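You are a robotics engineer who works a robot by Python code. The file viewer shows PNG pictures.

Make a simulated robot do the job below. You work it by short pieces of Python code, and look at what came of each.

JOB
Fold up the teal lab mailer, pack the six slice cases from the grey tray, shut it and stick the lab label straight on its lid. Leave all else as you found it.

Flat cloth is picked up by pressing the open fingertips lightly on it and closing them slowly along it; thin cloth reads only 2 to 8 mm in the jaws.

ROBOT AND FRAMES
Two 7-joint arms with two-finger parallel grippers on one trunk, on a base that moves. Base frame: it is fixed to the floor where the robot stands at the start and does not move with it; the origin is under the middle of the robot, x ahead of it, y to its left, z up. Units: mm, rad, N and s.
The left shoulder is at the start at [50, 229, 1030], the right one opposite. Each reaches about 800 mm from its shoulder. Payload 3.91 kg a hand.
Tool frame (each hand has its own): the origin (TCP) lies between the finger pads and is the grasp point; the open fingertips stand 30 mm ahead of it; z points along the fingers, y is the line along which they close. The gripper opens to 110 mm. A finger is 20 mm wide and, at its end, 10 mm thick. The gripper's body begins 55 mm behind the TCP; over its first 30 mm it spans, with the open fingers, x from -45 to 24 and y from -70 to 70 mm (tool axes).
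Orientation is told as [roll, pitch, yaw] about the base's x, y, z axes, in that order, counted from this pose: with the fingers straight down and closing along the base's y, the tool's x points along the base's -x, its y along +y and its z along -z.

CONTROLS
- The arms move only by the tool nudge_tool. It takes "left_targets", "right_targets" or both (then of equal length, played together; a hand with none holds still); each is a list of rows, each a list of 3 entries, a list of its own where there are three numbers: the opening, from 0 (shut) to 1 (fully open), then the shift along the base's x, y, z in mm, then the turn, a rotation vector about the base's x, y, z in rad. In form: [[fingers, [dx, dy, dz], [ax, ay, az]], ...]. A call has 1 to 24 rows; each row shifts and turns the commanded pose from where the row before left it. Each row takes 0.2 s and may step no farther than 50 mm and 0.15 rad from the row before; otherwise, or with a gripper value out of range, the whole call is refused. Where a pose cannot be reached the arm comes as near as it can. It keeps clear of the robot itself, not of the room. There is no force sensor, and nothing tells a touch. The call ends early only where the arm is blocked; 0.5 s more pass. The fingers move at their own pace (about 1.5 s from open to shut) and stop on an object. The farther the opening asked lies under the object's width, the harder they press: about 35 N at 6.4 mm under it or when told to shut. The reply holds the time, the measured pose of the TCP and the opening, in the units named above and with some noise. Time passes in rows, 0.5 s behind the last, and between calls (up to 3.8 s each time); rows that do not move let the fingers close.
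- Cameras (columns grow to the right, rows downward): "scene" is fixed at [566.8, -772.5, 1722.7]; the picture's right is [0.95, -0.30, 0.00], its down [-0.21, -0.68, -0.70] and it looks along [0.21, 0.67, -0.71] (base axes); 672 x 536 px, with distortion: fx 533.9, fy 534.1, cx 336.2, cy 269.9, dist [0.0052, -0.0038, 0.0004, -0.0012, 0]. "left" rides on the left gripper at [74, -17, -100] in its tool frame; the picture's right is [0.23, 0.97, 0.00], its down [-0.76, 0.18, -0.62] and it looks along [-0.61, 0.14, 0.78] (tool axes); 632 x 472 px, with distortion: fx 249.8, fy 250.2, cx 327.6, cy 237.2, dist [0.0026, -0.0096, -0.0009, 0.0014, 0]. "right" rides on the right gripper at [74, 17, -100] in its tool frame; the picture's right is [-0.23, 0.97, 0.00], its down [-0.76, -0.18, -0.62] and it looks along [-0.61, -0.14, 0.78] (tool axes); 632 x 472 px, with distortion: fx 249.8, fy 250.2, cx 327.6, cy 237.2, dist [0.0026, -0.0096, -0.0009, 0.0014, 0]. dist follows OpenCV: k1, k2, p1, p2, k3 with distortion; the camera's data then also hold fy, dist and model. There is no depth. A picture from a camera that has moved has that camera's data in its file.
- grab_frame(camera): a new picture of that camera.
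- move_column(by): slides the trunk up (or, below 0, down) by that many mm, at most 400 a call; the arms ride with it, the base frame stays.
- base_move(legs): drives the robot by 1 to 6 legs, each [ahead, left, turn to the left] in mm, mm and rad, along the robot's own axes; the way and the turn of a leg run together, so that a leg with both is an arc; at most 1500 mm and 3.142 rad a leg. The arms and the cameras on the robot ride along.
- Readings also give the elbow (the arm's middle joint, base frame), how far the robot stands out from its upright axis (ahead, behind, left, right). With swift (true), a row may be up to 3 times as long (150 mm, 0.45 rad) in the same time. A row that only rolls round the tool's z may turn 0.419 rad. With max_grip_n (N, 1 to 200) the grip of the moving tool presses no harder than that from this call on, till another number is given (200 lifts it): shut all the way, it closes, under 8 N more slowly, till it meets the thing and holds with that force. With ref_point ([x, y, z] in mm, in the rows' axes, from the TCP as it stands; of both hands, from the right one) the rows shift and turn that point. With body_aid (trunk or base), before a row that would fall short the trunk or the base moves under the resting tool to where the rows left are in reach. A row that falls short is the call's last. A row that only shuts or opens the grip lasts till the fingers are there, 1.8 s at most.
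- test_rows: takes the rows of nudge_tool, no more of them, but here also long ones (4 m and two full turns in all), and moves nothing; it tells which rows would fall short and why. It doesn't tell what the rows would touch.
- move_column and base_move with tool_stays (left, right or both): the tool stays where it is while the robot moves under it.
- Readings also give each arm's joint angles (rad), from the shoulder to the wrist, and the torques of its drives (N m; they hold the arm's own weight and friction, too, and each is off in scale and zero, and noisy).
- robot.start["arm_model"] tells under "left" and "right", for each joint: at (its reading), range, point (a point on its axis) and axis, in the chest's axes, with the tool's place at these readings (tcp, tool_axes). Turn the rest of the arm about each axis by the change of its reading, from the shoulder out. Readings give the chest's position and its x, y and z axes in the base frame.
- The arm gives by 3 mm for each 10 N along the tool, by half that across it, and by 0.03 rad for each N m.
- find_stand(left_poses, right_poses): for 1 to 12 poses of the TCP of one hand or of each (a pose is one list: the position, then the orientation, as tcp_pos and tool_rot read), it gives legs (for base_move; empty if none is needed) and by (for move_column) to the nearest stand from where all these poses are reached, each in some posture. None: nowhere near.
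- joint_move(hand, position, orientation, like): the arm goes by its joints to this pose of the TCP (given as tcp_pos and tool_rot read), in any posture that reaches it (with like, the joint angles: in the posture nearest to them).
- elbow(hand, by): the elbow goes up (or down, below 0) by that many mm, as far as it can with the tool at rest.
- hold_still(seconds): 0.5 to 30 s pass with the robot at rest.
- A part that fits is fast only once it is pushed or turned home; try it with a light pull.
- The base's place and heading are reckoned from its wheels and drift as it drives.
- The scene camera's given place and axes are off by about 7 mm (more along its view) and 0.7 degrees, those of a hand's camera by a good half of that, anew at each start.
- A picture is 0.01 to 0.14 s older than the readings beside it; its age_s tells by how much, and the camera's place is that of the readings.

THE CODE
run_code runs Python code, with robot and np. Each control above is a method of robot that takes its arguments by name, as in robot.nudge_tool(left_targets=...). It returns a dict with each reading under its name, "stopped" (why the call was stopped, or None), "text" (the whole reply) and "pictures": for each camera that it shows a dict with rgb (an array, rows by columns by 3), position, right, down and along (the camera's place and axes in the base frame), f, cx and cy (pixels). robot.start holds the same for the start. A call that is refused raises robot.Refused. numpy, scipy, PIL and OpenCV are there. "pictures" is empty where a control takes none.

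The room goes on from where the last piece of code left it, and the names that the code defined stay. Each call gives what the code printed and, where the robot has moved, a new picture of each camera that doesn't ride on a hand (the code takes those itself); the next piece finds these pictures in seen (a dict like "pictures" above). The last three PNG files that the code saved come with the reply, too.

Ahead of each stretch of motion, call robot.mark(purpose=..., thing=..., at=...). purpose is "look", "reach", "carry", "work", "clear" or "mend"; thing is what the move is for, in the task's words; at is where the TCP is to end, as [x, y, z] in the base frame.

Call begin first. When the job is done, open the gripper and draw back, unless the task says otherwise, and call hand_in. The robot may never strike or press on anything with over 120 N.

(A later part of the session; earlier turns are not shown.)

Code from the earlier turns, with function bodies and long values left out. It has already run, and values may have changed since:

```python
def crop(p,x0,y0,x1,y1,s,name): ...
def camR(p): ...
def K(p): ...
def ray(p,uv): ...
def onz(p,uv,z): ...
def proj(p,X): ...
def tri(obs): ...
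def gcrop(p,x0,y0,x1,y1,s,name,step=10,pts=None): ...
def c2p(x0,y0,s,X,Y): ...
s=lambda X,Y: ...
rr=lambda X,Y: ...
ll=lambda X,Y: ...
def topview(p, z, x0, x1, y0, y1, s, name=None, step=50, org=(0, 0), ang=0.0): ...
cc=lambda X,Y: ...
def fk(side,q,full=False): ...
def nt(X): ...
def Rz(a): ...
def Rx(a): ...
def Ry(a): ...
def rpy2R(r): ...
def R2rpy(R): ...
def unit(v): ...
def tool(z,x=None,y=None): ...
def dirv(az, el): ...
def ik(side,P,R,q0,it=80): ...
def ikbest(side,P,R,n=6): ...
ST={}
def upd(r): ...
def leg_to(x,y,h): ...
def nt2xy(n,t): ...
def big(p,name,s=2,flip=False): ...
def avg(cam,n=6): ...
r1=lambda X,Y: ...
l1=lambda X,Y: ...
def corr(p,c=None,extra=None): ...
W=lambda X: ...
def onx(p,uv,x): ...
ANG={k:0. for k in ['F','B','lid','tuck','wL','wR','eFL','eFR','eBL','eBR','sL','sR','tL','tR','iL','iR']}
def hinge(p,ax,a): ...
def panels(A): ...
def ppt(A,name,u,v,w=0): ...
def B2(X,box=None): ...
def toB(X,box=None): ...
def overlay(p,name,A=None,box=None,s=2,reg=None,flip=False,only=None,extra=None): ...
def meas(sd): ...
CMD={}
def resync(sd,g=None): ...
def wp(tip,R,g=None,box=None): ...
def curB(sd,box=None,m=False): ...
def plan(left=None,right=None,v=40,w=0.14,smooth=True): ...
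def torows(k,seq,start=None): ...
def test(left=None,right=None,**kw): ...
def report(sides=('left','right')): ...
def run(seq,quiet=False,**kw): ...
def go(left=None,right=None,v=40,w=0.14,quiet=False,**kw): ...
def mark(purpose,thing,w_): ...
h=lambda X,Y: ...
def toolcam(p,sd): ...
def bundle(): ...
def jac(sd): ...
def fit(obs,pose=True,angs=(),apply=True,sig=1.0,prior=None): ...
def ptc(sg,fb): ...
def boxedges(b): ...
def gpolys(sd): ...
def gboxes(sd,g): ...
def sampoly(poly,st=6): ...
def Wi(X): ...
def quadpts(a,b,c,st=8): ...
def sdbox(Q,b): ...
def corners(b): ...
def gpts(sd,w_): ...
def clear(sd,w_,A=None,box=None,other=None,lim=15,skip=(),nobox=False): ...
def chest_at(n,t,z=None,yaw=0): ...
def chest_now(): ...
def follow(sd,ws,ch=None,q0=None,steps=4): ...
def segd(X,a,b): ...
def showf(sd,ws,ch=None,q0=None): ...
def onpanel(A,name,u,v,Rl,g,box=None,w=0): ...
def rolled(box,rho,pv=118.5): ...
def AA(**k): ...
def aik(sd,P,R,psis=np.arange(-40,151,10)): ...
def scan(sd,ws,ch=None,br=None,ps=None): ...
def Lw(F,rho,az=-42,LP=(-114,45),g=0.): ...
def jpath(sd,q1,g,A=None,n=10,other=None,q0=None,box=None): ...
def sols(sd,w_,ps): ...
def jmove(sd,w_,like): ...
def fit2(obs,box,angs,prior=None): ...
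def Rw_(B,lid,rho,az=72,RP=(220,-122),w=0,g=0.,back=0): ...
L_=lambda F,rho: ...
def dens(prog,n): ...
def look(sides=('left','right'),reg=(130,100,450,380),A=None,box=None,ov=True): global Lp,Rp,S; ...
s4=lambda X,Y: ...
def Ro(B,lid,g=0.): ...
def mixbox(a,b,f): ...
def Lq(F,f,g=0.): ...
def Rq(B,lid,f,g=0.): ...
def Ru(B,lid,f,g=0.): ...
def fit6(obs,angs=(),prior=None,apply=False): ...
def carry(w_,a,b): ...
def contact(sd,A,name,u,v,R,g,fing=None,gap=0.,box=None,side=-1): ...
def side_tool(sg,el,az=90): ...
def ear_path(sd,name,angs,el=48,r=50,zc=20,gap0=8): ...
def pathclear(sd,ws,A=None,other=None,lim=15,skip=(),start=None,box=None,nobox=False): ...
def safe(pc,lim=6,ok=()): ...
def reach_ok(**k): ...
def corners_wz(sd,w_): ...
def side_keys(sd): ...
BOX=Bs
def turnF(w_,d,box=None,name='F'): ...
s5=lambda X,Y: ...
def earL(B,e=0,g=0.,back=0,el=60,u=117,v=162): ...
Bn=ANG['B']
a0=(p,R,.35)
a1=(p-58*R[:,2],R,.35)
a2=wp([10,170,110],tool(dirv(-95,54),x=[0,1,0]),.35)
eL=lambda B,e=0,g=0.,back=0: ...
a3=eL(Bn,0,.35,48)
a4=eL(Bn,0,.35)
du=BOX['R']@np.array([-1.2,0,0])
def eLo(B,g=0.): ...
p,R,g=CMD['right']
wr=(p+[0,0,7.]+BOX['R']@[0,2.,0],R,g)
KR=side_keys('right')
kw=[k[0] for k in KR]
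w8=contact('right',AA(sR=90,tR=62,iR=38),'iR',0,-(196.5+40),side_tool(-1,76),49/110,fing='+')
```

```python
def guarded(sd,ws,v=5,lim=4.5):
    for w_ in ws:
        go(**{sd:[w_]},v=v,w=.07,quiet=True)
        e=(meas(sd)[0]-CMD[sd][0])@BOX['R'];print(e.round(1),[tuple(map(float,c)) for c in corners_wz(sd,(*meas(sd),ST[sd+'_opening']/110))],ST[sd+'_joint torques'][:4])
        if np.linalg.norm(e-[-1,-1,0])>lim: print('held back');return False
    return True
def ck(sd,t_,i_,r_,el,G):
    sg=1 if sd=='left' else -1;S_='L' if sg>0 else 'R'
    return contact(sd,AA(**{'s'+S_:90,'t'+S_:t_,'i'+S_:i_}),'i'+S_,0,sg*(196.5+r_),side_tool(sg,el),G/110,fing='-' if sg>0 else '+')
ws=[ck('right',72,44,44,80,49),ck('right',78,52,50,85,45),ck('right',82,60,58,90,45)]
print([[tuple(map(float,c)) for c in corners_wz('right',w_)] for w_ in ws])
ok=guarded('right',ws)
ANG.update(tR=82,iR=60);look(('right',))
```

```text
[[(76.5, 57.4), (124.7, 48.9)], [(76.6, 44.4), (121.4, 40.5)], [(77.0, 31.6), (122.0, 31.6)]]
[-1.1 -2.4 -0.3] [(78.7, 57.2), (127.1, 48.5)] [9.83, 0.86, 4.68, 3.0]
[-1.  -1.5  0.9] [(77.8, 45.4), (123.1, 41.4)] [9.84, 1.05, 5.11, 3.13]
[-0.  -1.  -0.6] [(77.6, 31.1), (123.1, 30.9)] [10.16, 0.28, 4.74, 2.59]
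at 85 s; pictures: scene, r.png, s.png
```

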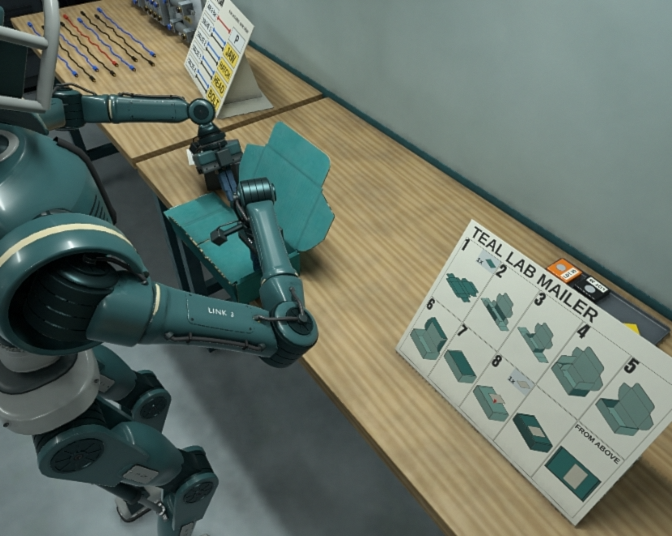

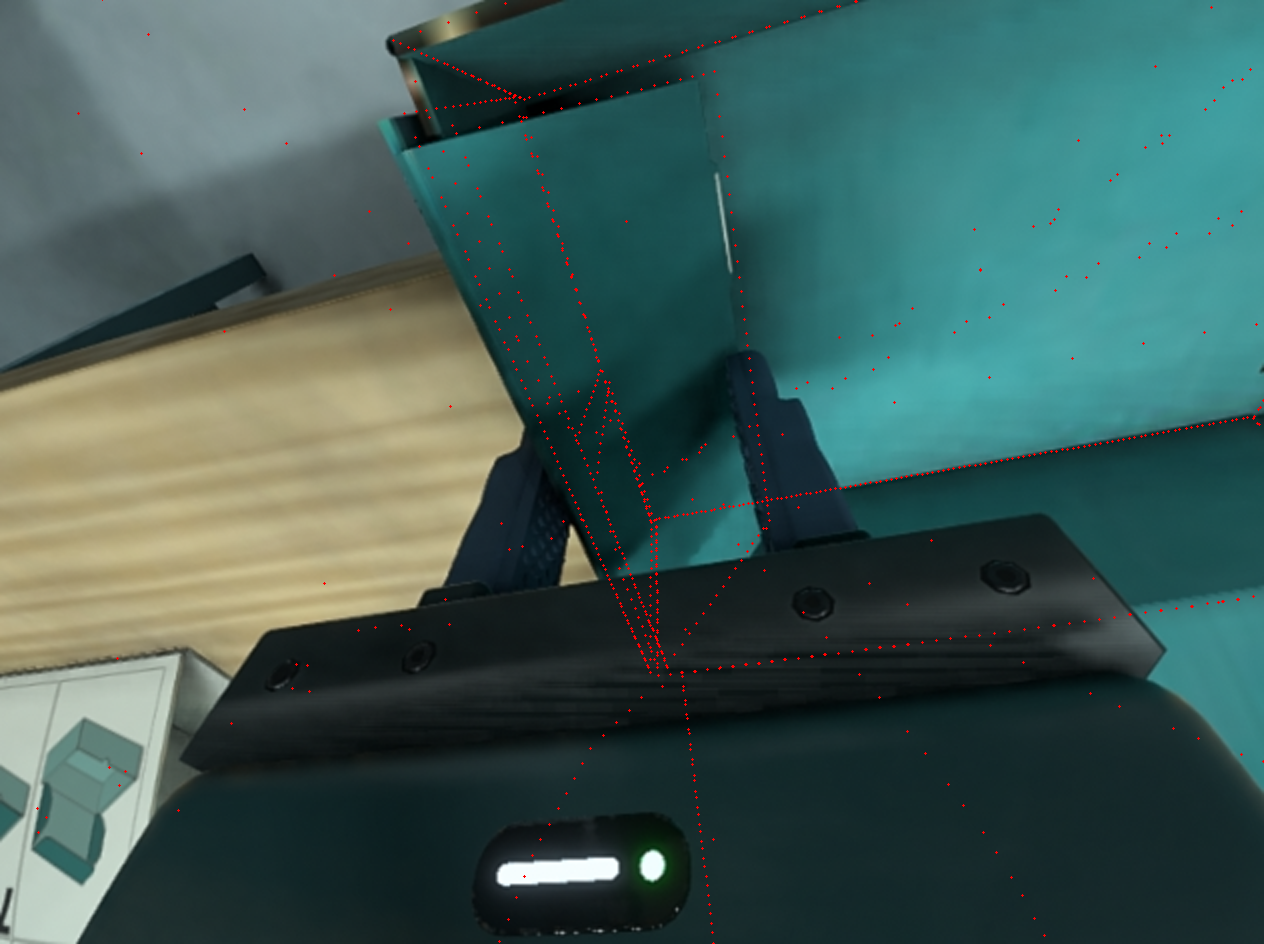

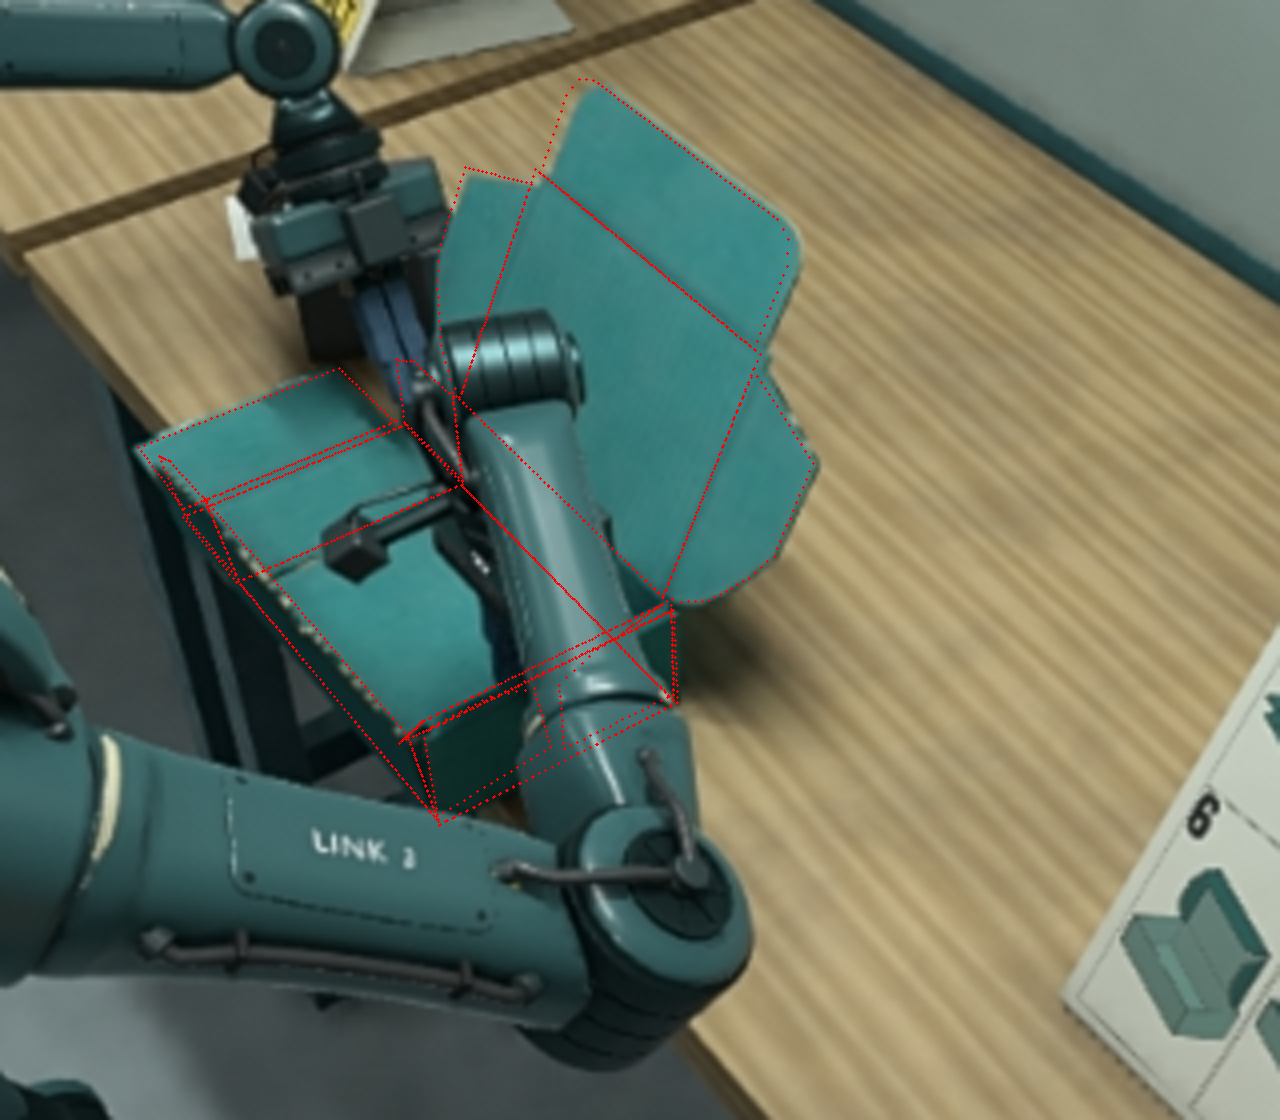

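```python
TV=tool([0,0,-1],x=[-1,0,0])
def sq(sd,G,wo,z=30,g=None,u=0):
    sg=1 if sd=='left' else -1;return wp([u,sg*(wo-G/2),z],TV,G/110 if g is None else g)
mark('work','right roll-over panel of the mailer',sq('right',10,119))
go(right=[sq('right',G,119.3) for G in (38,31,24,18)]+[sq('right',12,119,g=.1),sq('right',10,119,g=0.)],v=4)
print(ST['right_joint torques'])
ANG.update(tR=90,iR=90);look(ov=False)
```

```text
right tipB [  -0.5 -115.2   29.7] errB [-0.4 -1.1 -0.3] rerr [-0.004  0.006  0.001] open 8.3 q [ 0.92  0.38 -1.18  1.76 -2.14  1.78 -1.94] elb [-120. -384.  201.]
[10.78, -0.89, 5.63, 3.28, -0.13, -0.05, 0.14]
at 87 s; pictures: scene, l.png, r.png, s.png
```

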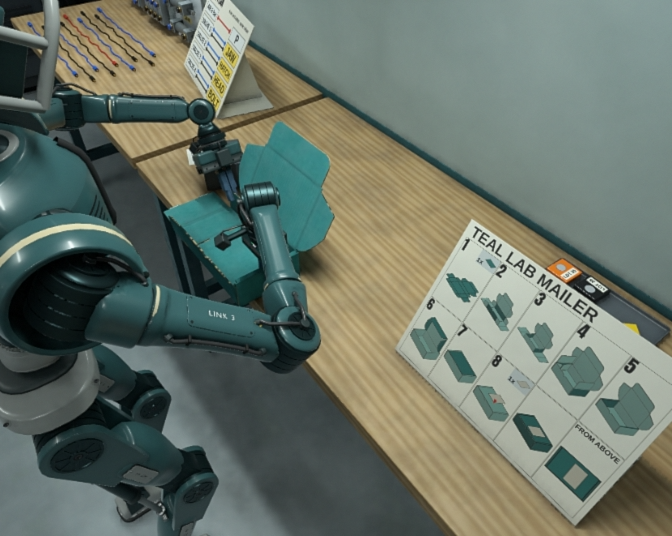

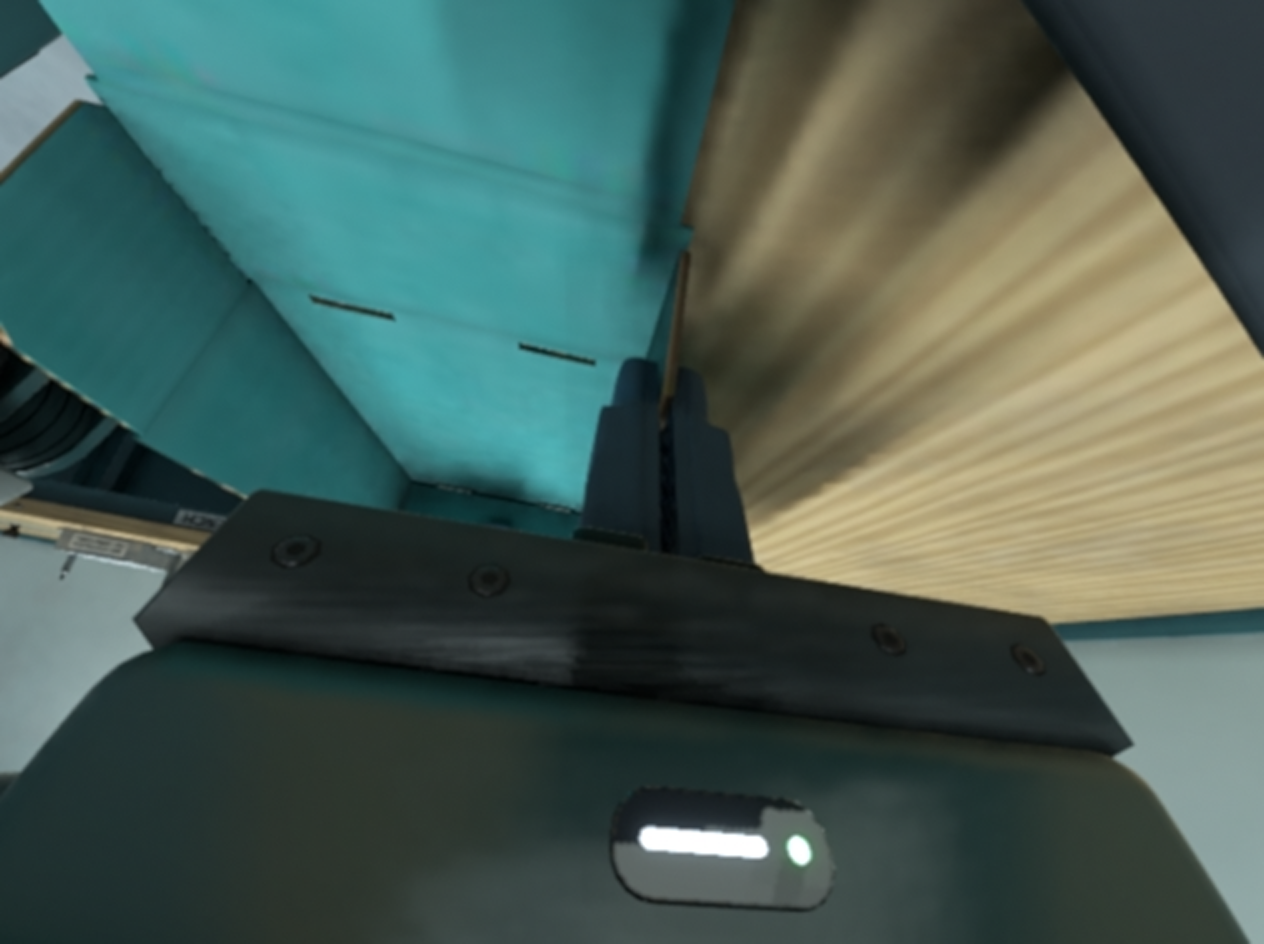

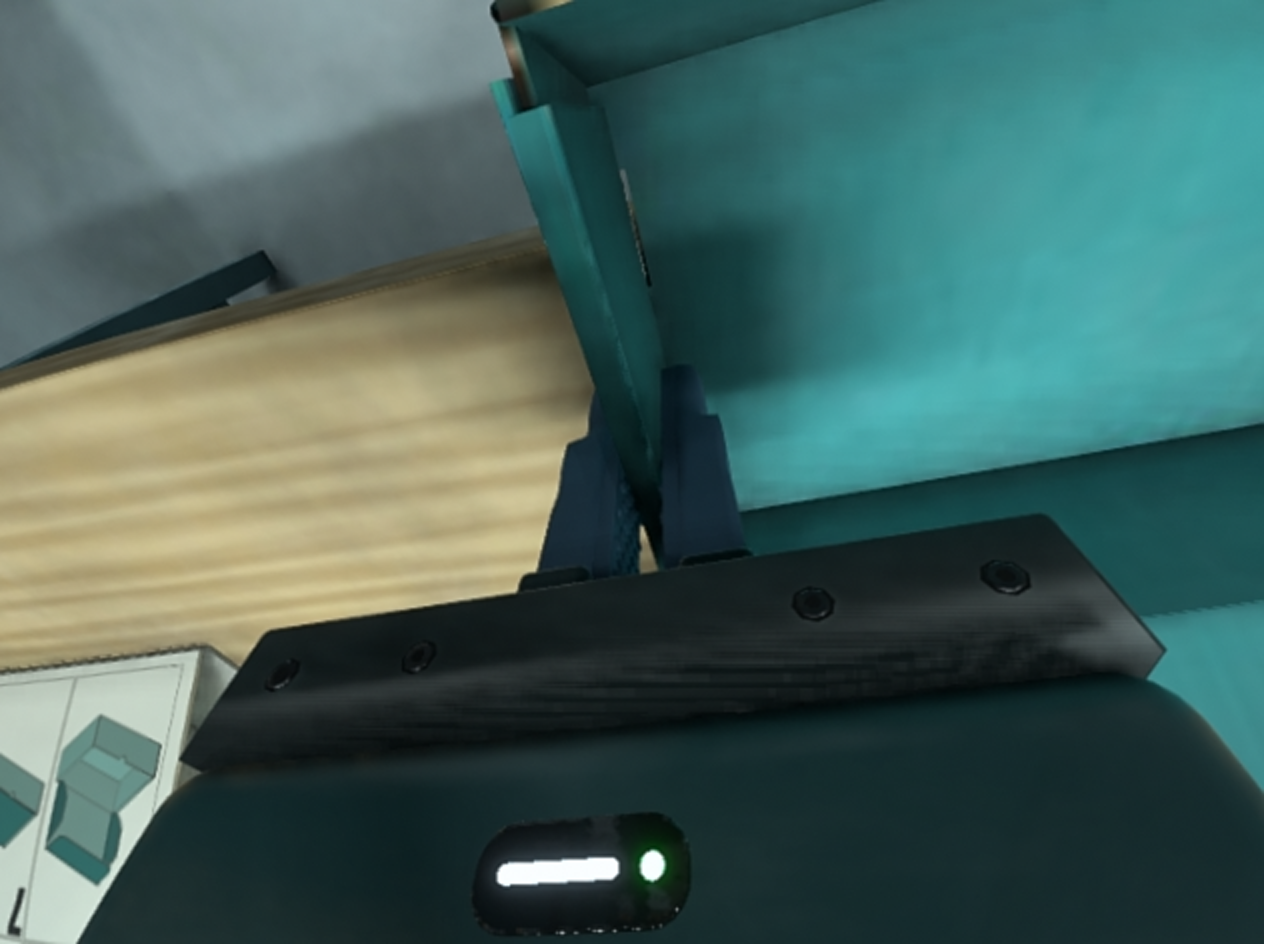

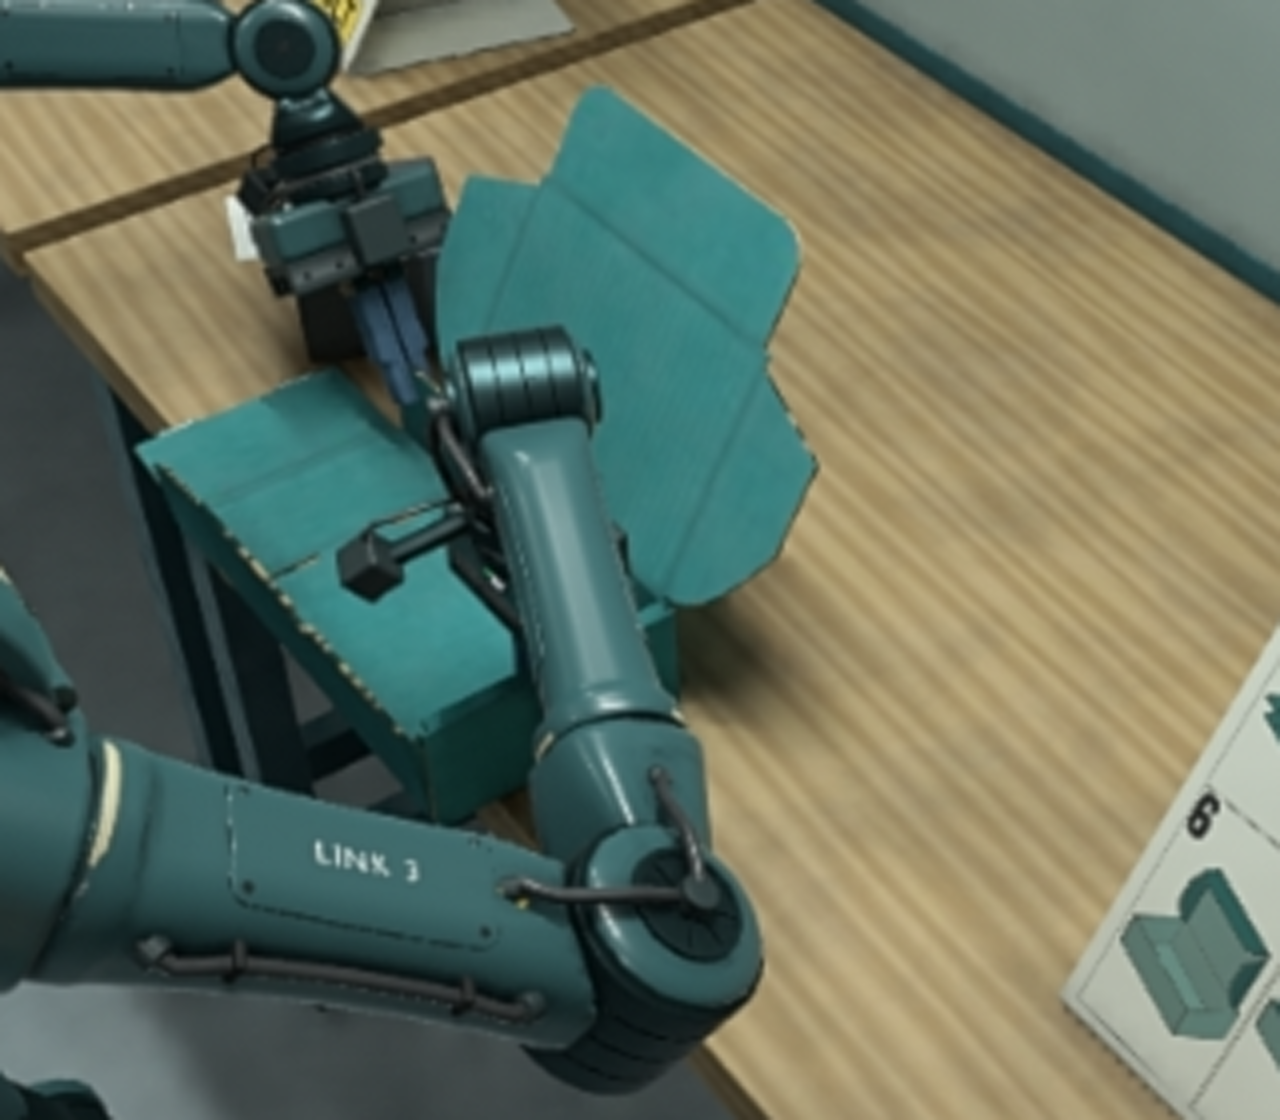

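```python
ANG.update(F=82,B=89,lid=-26,sR=90,tR=90,iR=90)
Rh=tuple(CMD['right'])
T59=tool(dirv(-90,59),x=[0,1,0])
def lb(a,g,gap=0,r=49,zc=30): A=AA(eBL=a);return contact('left',A,'eBL',76+zc,116+r,T59,g,fing='+',gap=gap),A
LB=[lb(0,.2,1,zc=40),lb(12,.35,zc=33)]+[lb(a,.48,zc=24) for a in (30,48,66,84,100,116,130,143)]
for w_,A in LB: print(toB(w_[0]+30*w_[1][:,2]).round(0),clear('left',w_,A,other=Rh,lim=16))
ANG['eBL']=86
T48=side_tool(1,48)
LF=ear_path('left','eFL',[0,15,30,45,60,75,90,105,118,131,143])
for w_,A in LF: print(toB(w_[0]+30*w_[1][:,2]).round(0),clear('left',w_,A,other=Rh,lim=16))
trl=[wp([0,140,45],T59,.48),wp([-25,195,85],tool(dirv(-90,54),x=[-.7,.7,0]),0.),wp([-92,208,70],T48,0.),wp([-104,187,40],T48,0.),LF[0][0]]
print(pathclear('left',trl,other=Rh,start=LB[-1][0]))
ANG['eBL']=0
test(left=[x[0] for x in LB]+trl+[x[0] for x in LF[1:]]);
```

```text
[ 69. 165.  41.] {'eBL': (3, 'f+')}
[ 50. 166.  35.] {'disp': (14, 'cam'), 'eBL': (2, 'f+')}
[ 29. 163.  26.] {'disp': (12, 'cam'), 'eBL': (2, 'f+')}
[ 14. 155.  26.] {'eBL': (2, 'f+')}
[  4. 145.  26.] {'eBL': (2, 'f+')}
[ -3. 130.  26.] {'eBL': (2, 'f+')}
[ -5. 117.  26.] {'eBL': (2, 'f+')}
[ -3. 102.  26.] {'eBL': (2, 'f+')}
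[ 1. 92. 26.] {'eBL': (2, 'f+')}
[ 8. 83. 26.] {'eBL': (2, 'f+')}
[-105.  166.   18.] {'eFL': (10, 'F-')}
[-80. 168.  21.] {'eFL': (2, 'F-'), 'sL': (12, 'f+')}
[-66. 166.  23.] {'eFL': (2, 'f-'), 'sL': (14, 'f+')}
[-53. 161.  25.] {'eFL': (2, 'f-'), 'sL': (16, 'f+')}
[-42. 152.  26.] {'eFL': (2, 'f-')}
[-34. 140.  28.] {'eFL': (2, 'f-')}
[-29. 124.  28.] {'eFL': (2, 'f-')}
[-29. 112.  28.] {'eFL': (2, 'f-')}
[-30. 102.  28.] {'eFL': (2, 'f-')}
[-35.  91.  28.] {'eFL': (2, 'f-')}
[-40.  83.  27.] {'eFL': (2, 'f-')}
{'eBL': (-6, 'F+', '0/27'), 'eFL': (7, 'f-', '22/27')}
Traceback (most recent call last):
  File "code67", line 15, in <module>
    test(left=[x[0] for x in LB]+trl+[x[0] for x in LF[1:]]);
    ~~~~^^^^^^^^^^^^^^^^^^^^^^^^^^^^^^^^^^^^^^^^^^^^^^^^^^^^
  File "code15", line 41, in test
    r=robot.test_rows(**a);print(r['text']);return r
Refused: the rows must be a list of 1 to 24 entries
at 87 s; pictures: none, as the robot has not moved
```

```python
LB=[lb(0,.2,0,zc=41),lb(12,.35,zc=40),lb(30,.48,zc=36),lb(48,.48,zc=28)]+[lb(a,.48,zc=24) for a in (66,84,100,116,130,143)]
print([clear('left',w_,A,other=Rh,lim=22).get('disp') for w_,A in LB])
if reach_ok(left=[x[0] for x in LB]+trl+[LF[4][0],LF[-1][0]]):
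    mark('work','back left ear of the mailer',LB[-1][0])
    go(left=[x[0] for x in LB],v=16)
    La=avg('left',3);overlay(La,'a.png',LB[-1][1])
    ANG['eBL']=86
    mark('reach','front left ear of the mailer',LF[0][0])
    go(left=trl,v=[30,35,35,25,20],w=.148,quiet=True)
    mark('work','front left ear of the mailer',LF[-1][0])
    go(left=[x[0] for x in LF[1:]],v=20)
    ANG['eFL']=143;look(('left',))
```

```text
[None, (21, 'cam'), (20, 'cam'), None, None, None, None, None, None, None]
every row is in reach
left tipB [ 7.1 83.1 24.8] errB [-0.9  0.3 -1.3] rerr [ 0.005 -0.002  0.002] open 52.4 q [ 0.87  0.94 -1.2   1.85  1.52 -1.08 -0.82] elb [-202.  412.  253.]
left tipB [-41.3  84.   27.2] errB [-1.   1.4  0.5] rerr [-0.001 -0.004 -0.002] open 0.1 q [ 0.8   1.11 -1.26  1.97  1.73 -0.84  0.56] elb [-242.  437.  268.]
at 98 s; pictures: scene, a.png, l.png, s.png
```

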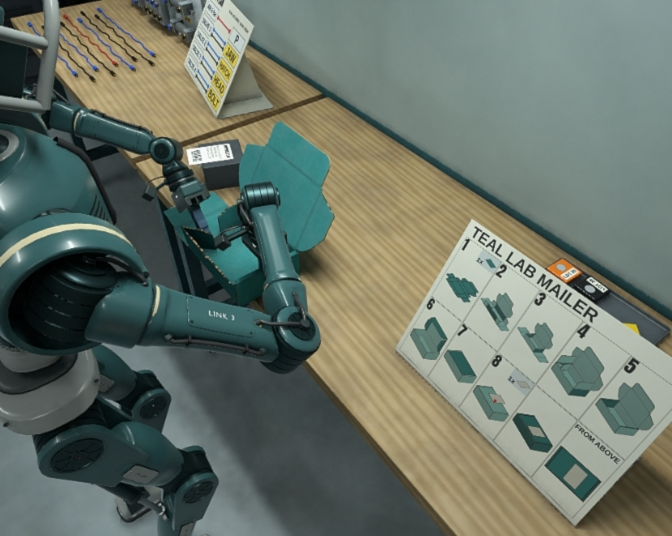

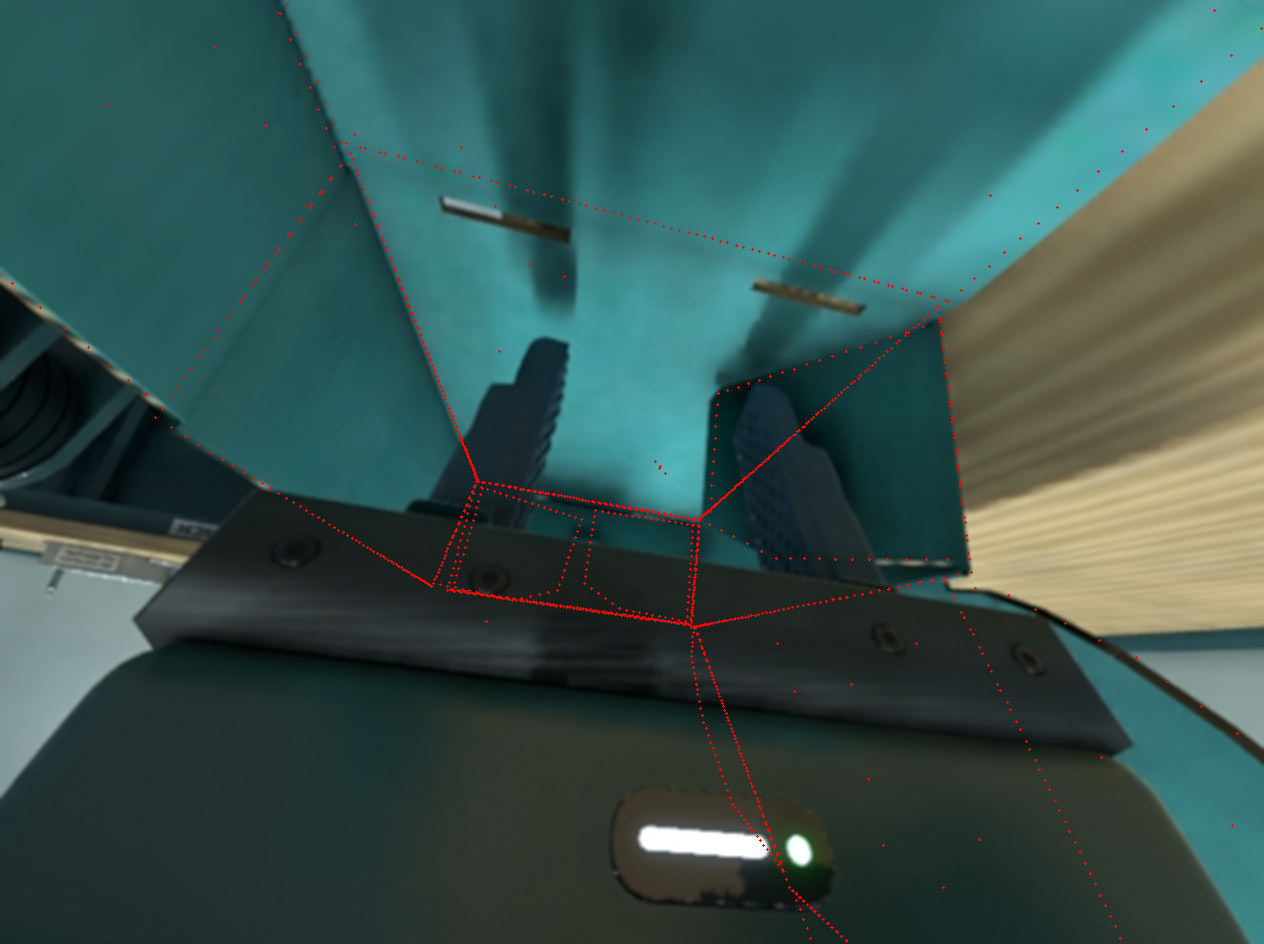

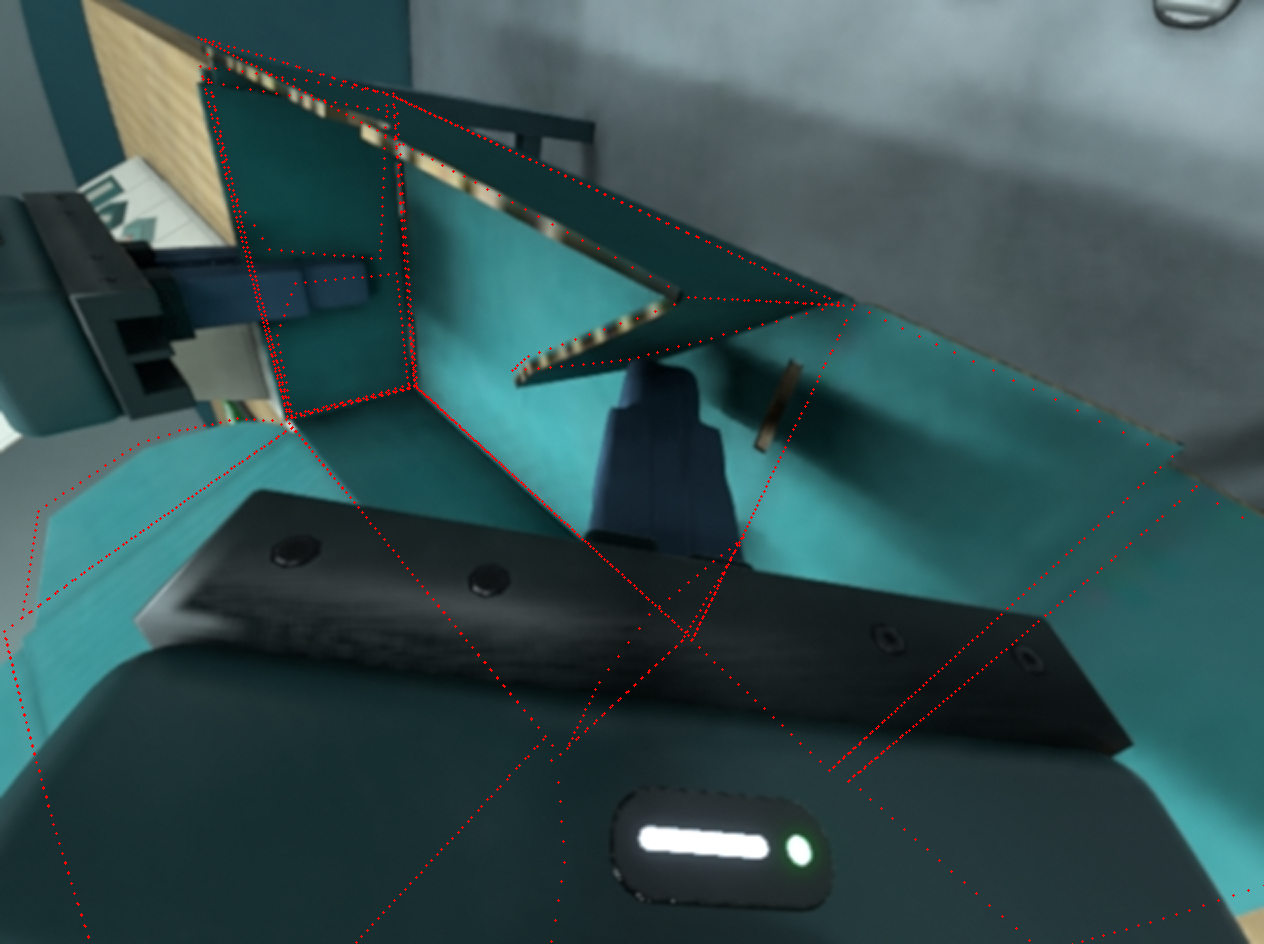

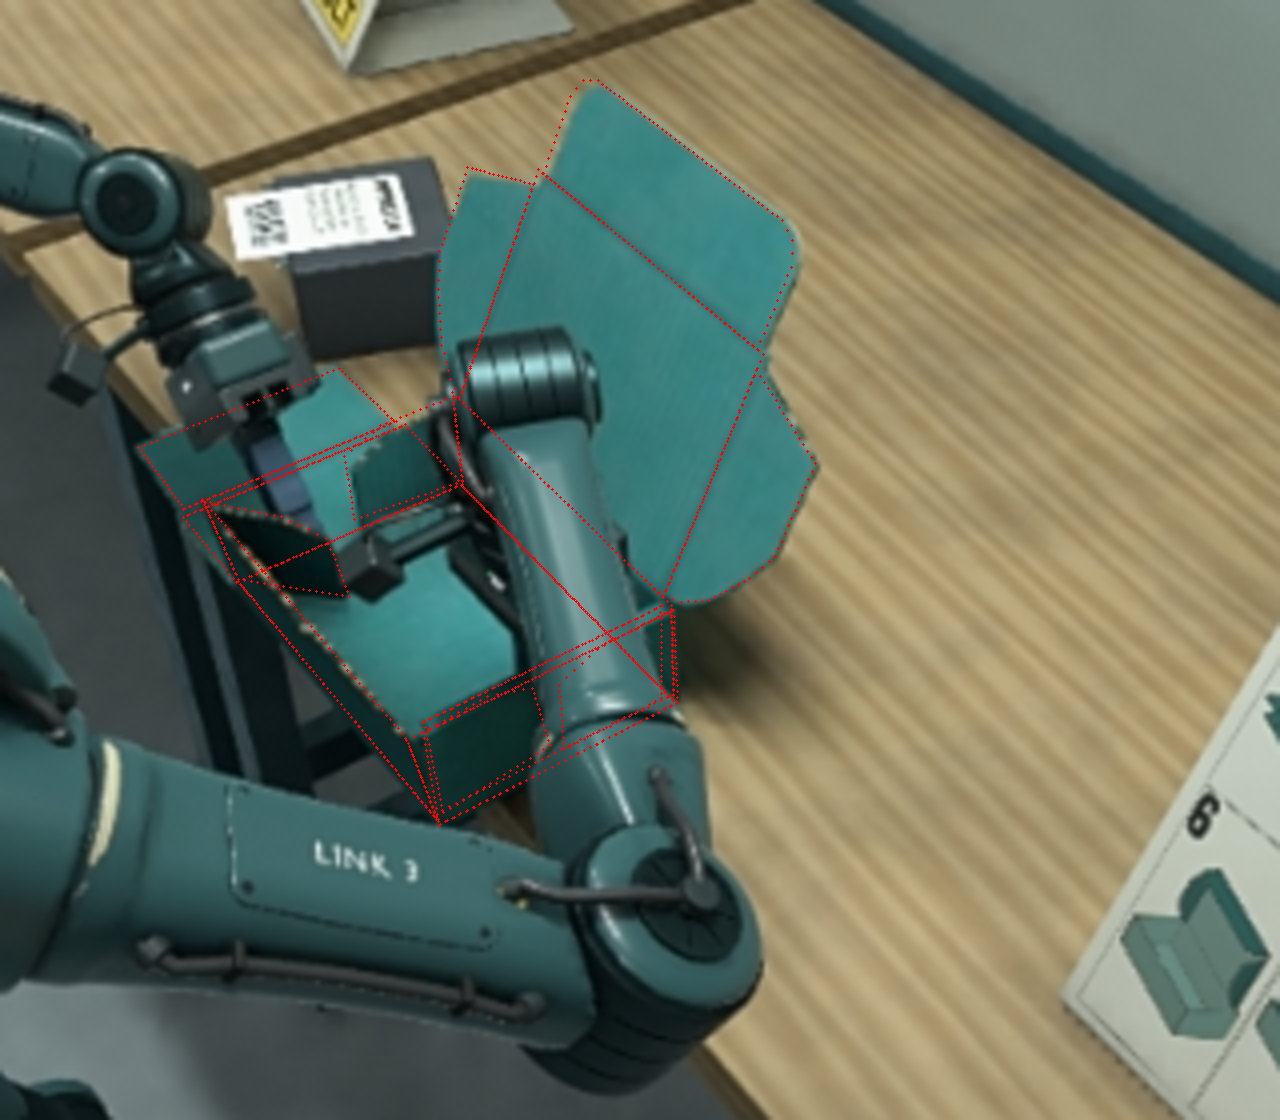

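```python
ANG.update(eFL=90,eBL=90,sL=0)
Bold=dict(BOX);BOXn={'p':BOX['p']+BOX['R']@[0,-30,0],'R':BOX['R'].copy()}
def rolledL(box,rho): return rolled(box,-rho,-120.)
T38=side_tool(1,38)
tr=[wp([-34,140,36],side_tool(1,46),0.),wp([-25,225,62],side_tool(1,42),0.),wp([-20,290,45],T38,0.,BOXn),wp([-15,286,16],T38,0.,BOXn)]
Rt=carry(Rh,Bold,rolledL(BOXn,6.5));Rt=(Rt[0]+[0,0,1.],Rt[1],0.);Rm_=carry(Rh,Bold,rolledL(BOXn,1.0));Rm_=(Rm_[0]+[0,0,1.],Rm_[1],0.)
Rf=carry(Rh,Bold,BOXn);Rf=(Rf[0]-[0,0,.8],Rf[1],0.)
print(pathclear('left',tr[:2],other=Rh,lim=25),pathclear('left',tr[2:],start=tr[1],box=BOXn,lim=25))
BOX=BOXn
KL=side_keys('left');under=wp([-12,252,15],T38,0.)
for w_,A in KL: print(clear('left',w_,A,other=Rf,lim=25).get('disp'),clear('left',w_,A,other=Rf,lim=25).get('hand'),end=';')
BOX=Bold
reach_ok(left=tr+[under]+[k[0] for k in KL],right=[None,Rm_,None,None,Rt,Rf])
```

```text
{'floor': (21, 'f+', '0/11'), 'eFL': (-7, 'F-', '0/11'), 'table': (22, 'f+', '0/11'), 'sL': (23, 'f+', '1/11')} {'disp': (7, 'aux', '4/5'), 'table': (7, 'f+', '4/5'), 'iL': (24, 'f+', '4/5')}
(4, 'body2') None;None None;None None;None None;None None;None None;None None;None None;None None;None None;None None;None None;every row is in reach
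at 98 s; pictures: scene
```

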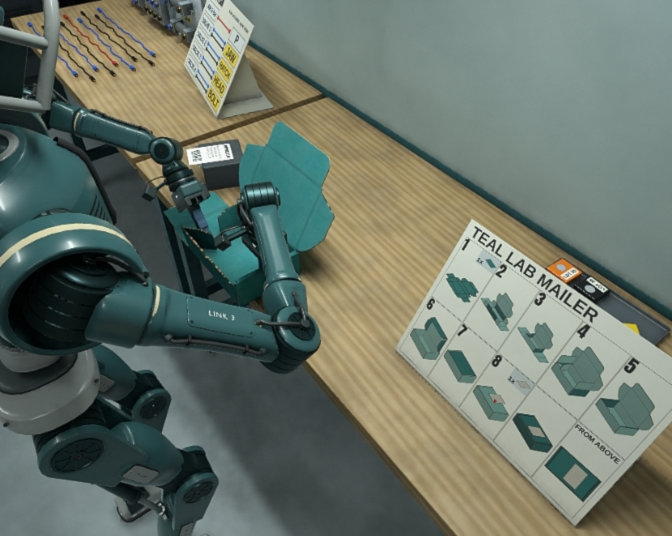

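```python
def side_keys(sd,us=None):
    sg=1 if sd=='left' else -1;S_='L' if sg>0 else 'R';fi='-' if sg>0 else '+';K_=[]
    tab=[(12,16,14,48,38,0),(27,19,17,50,40,0),(45,19,17,50,42,20),(62,19,17,50,45,40),(78,19,17,48,48,58),(90,19,17,46,52,58),(90,32,28,44,58,58),(90,45,35,42,66,53),(90,62,38,40,74,49),(90,72,44,44,80,49),(90,78,52,50,85,45),(90,82,60,58,90,45)]
    for j,(s_,t_,i_,r_,el,G) in enumerate(tab):
        A=AA(**{'s'+S_:s_,'t'+S_:t_,'i'+S_:i_})
        K_.append((contact(sd,A,'i'+S_,us[j] if us and j<len(us) else 0,sg*(196.5+r_),side_tool(sg,el),G/110,fing=fi),A))
    return K_
tr=[wp([-36,140,36],side_tool(1,46),0.),wp([-38,225,62],side_tool(1,42),0.),wp([-38,290,45],T38,0.,BOXn),wp([-38,286,16],T38,0.,BOXn)]
p1,p2=pathclear('left',tr[:2],other=Rh,lim=25),pathclear('left',tr[2:],start=tr[1],box=BOXn,lim=35);print(p1,p2)
BOX=BOXn
KL=side_keys('left',[-38,-34,-24,-14,-5]);kw=[k[0] for k in KL];under=wp([-38,252,15],T38,0.);u2=wp([-37,246,40],T38,0.)
print(pathclear('left',[under,u2]+kw[1:4],start=tr[-1],lim=35,nobox=True))
BOX=Bold
if safe(p2,ok=['table']) and reach_ok(left=tr+[under,u2]+kw[1:],right=[None,Rm_,None,None,Rt,Rf]):
    mark('reach','left side wall of the mailer',under)
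    go(left=tr+[None],right=[None,Rm_,None,None,Rt],v=[30,25,25,15,7],w=.06)
    BOX=BOXn;look(('left',),box=rolledL(BOXn,6.5))
```

```text
{'floor': (21, 'f+', '0/10'), 'eFL': (-7, 'F-', '0/10'), 'table': (22, 'f+', '0/10'), 'sL': (23, 'f+', '1/10')} {'disp': (29, 'aux', '4/5'), 'iL': (24, 'f+', '4/5'), 'table': (7, 'f+', '4/5')}
{'disp': (27, 'aux', '3/15'), 'table': (6, 'f+', '2/15')}
every row is in reach
left tipB [-36.8 254.5  15.8] errB [ 1.1 -1.4 -0.3] rerr [-0.002 -0.001  0.   ] open 0.1 q [ 0.64  1.33 -1.18  1.54  2.41 -1.1  -0.31] elb [-299.  465.  300.]
right tipB [  -0.3 -147.7   31.9] errB [-0.2 -0.1  0.4] rerr [-0.005  0.003  0.001] open 8.3 q [ 0.87  0.53 -1.11  1.86 -2.08  1.68 -2.02] elb [-144. -428.  201.]
at 101 s; pictures: scene, l.png, s.png
```

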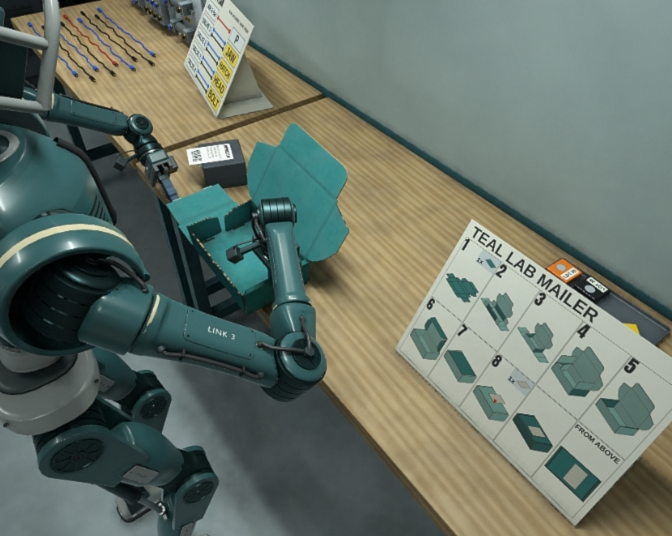

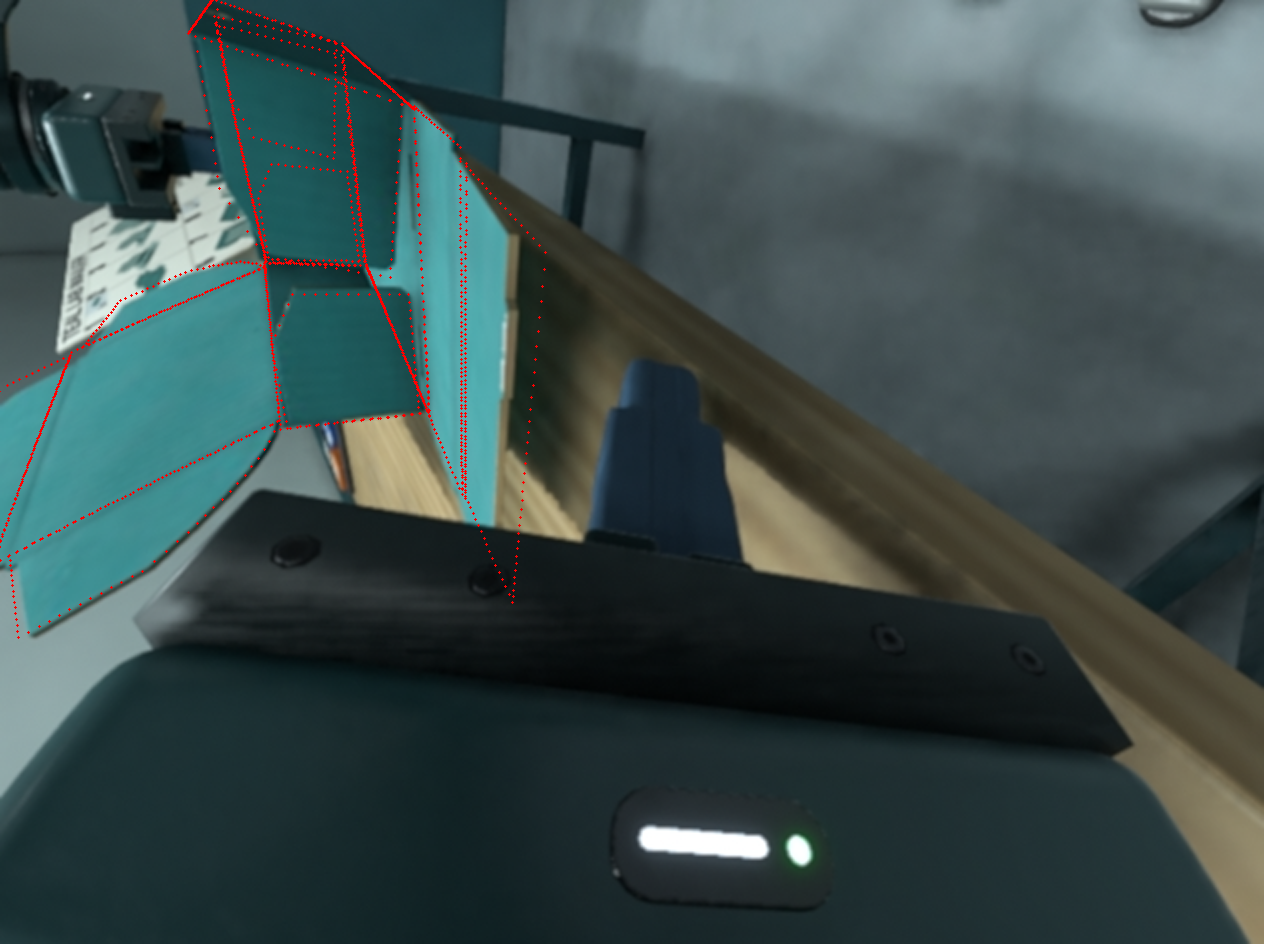

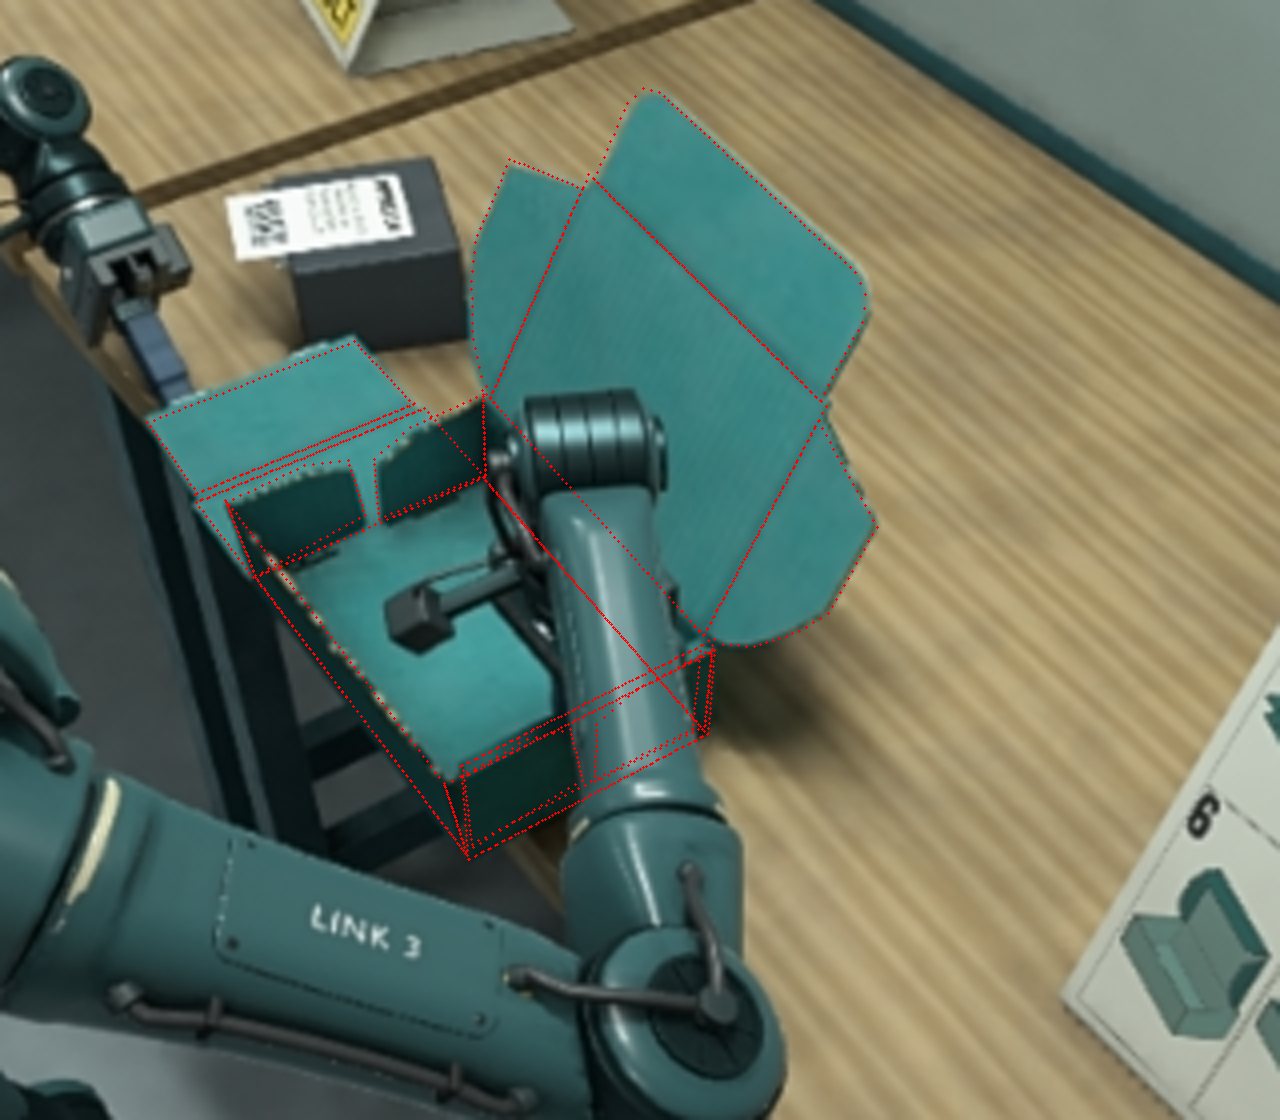

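```python
mark('work','left side wall of the mailer',kw[7])
go(left=[under,u2]+kw[1:8],right=[None,carry(Rh,Bold,rolledL(BOXn,2.5)),Rf],v=[18,14,18,18,18,15,12,10,8],w=.1)
ANG.update(KL[7][1]);look(('left',))
```

```text
left tipB [ -1.  100.8  75.7] errB [-1.  -0.9  1.3] rerr [-0.002 -0.001 -0.001] open 53.5 q [ 1.1   0.92 -1.32  1.97  1.5  -1.21  0.97] elb [-175.  437.  285.]
right tipB [  -1.2 -114.1   30.3] errB [-1.   0.   1.1] rerr [-0.002  0.005 -0.011] open 8.4 q [ 0.91  0.47 -1.17  1.82 -2.12  1.76 -1.96] elb [-131. -381.  204.]
at 105 s; pictures: scene, l.png, s.png
```

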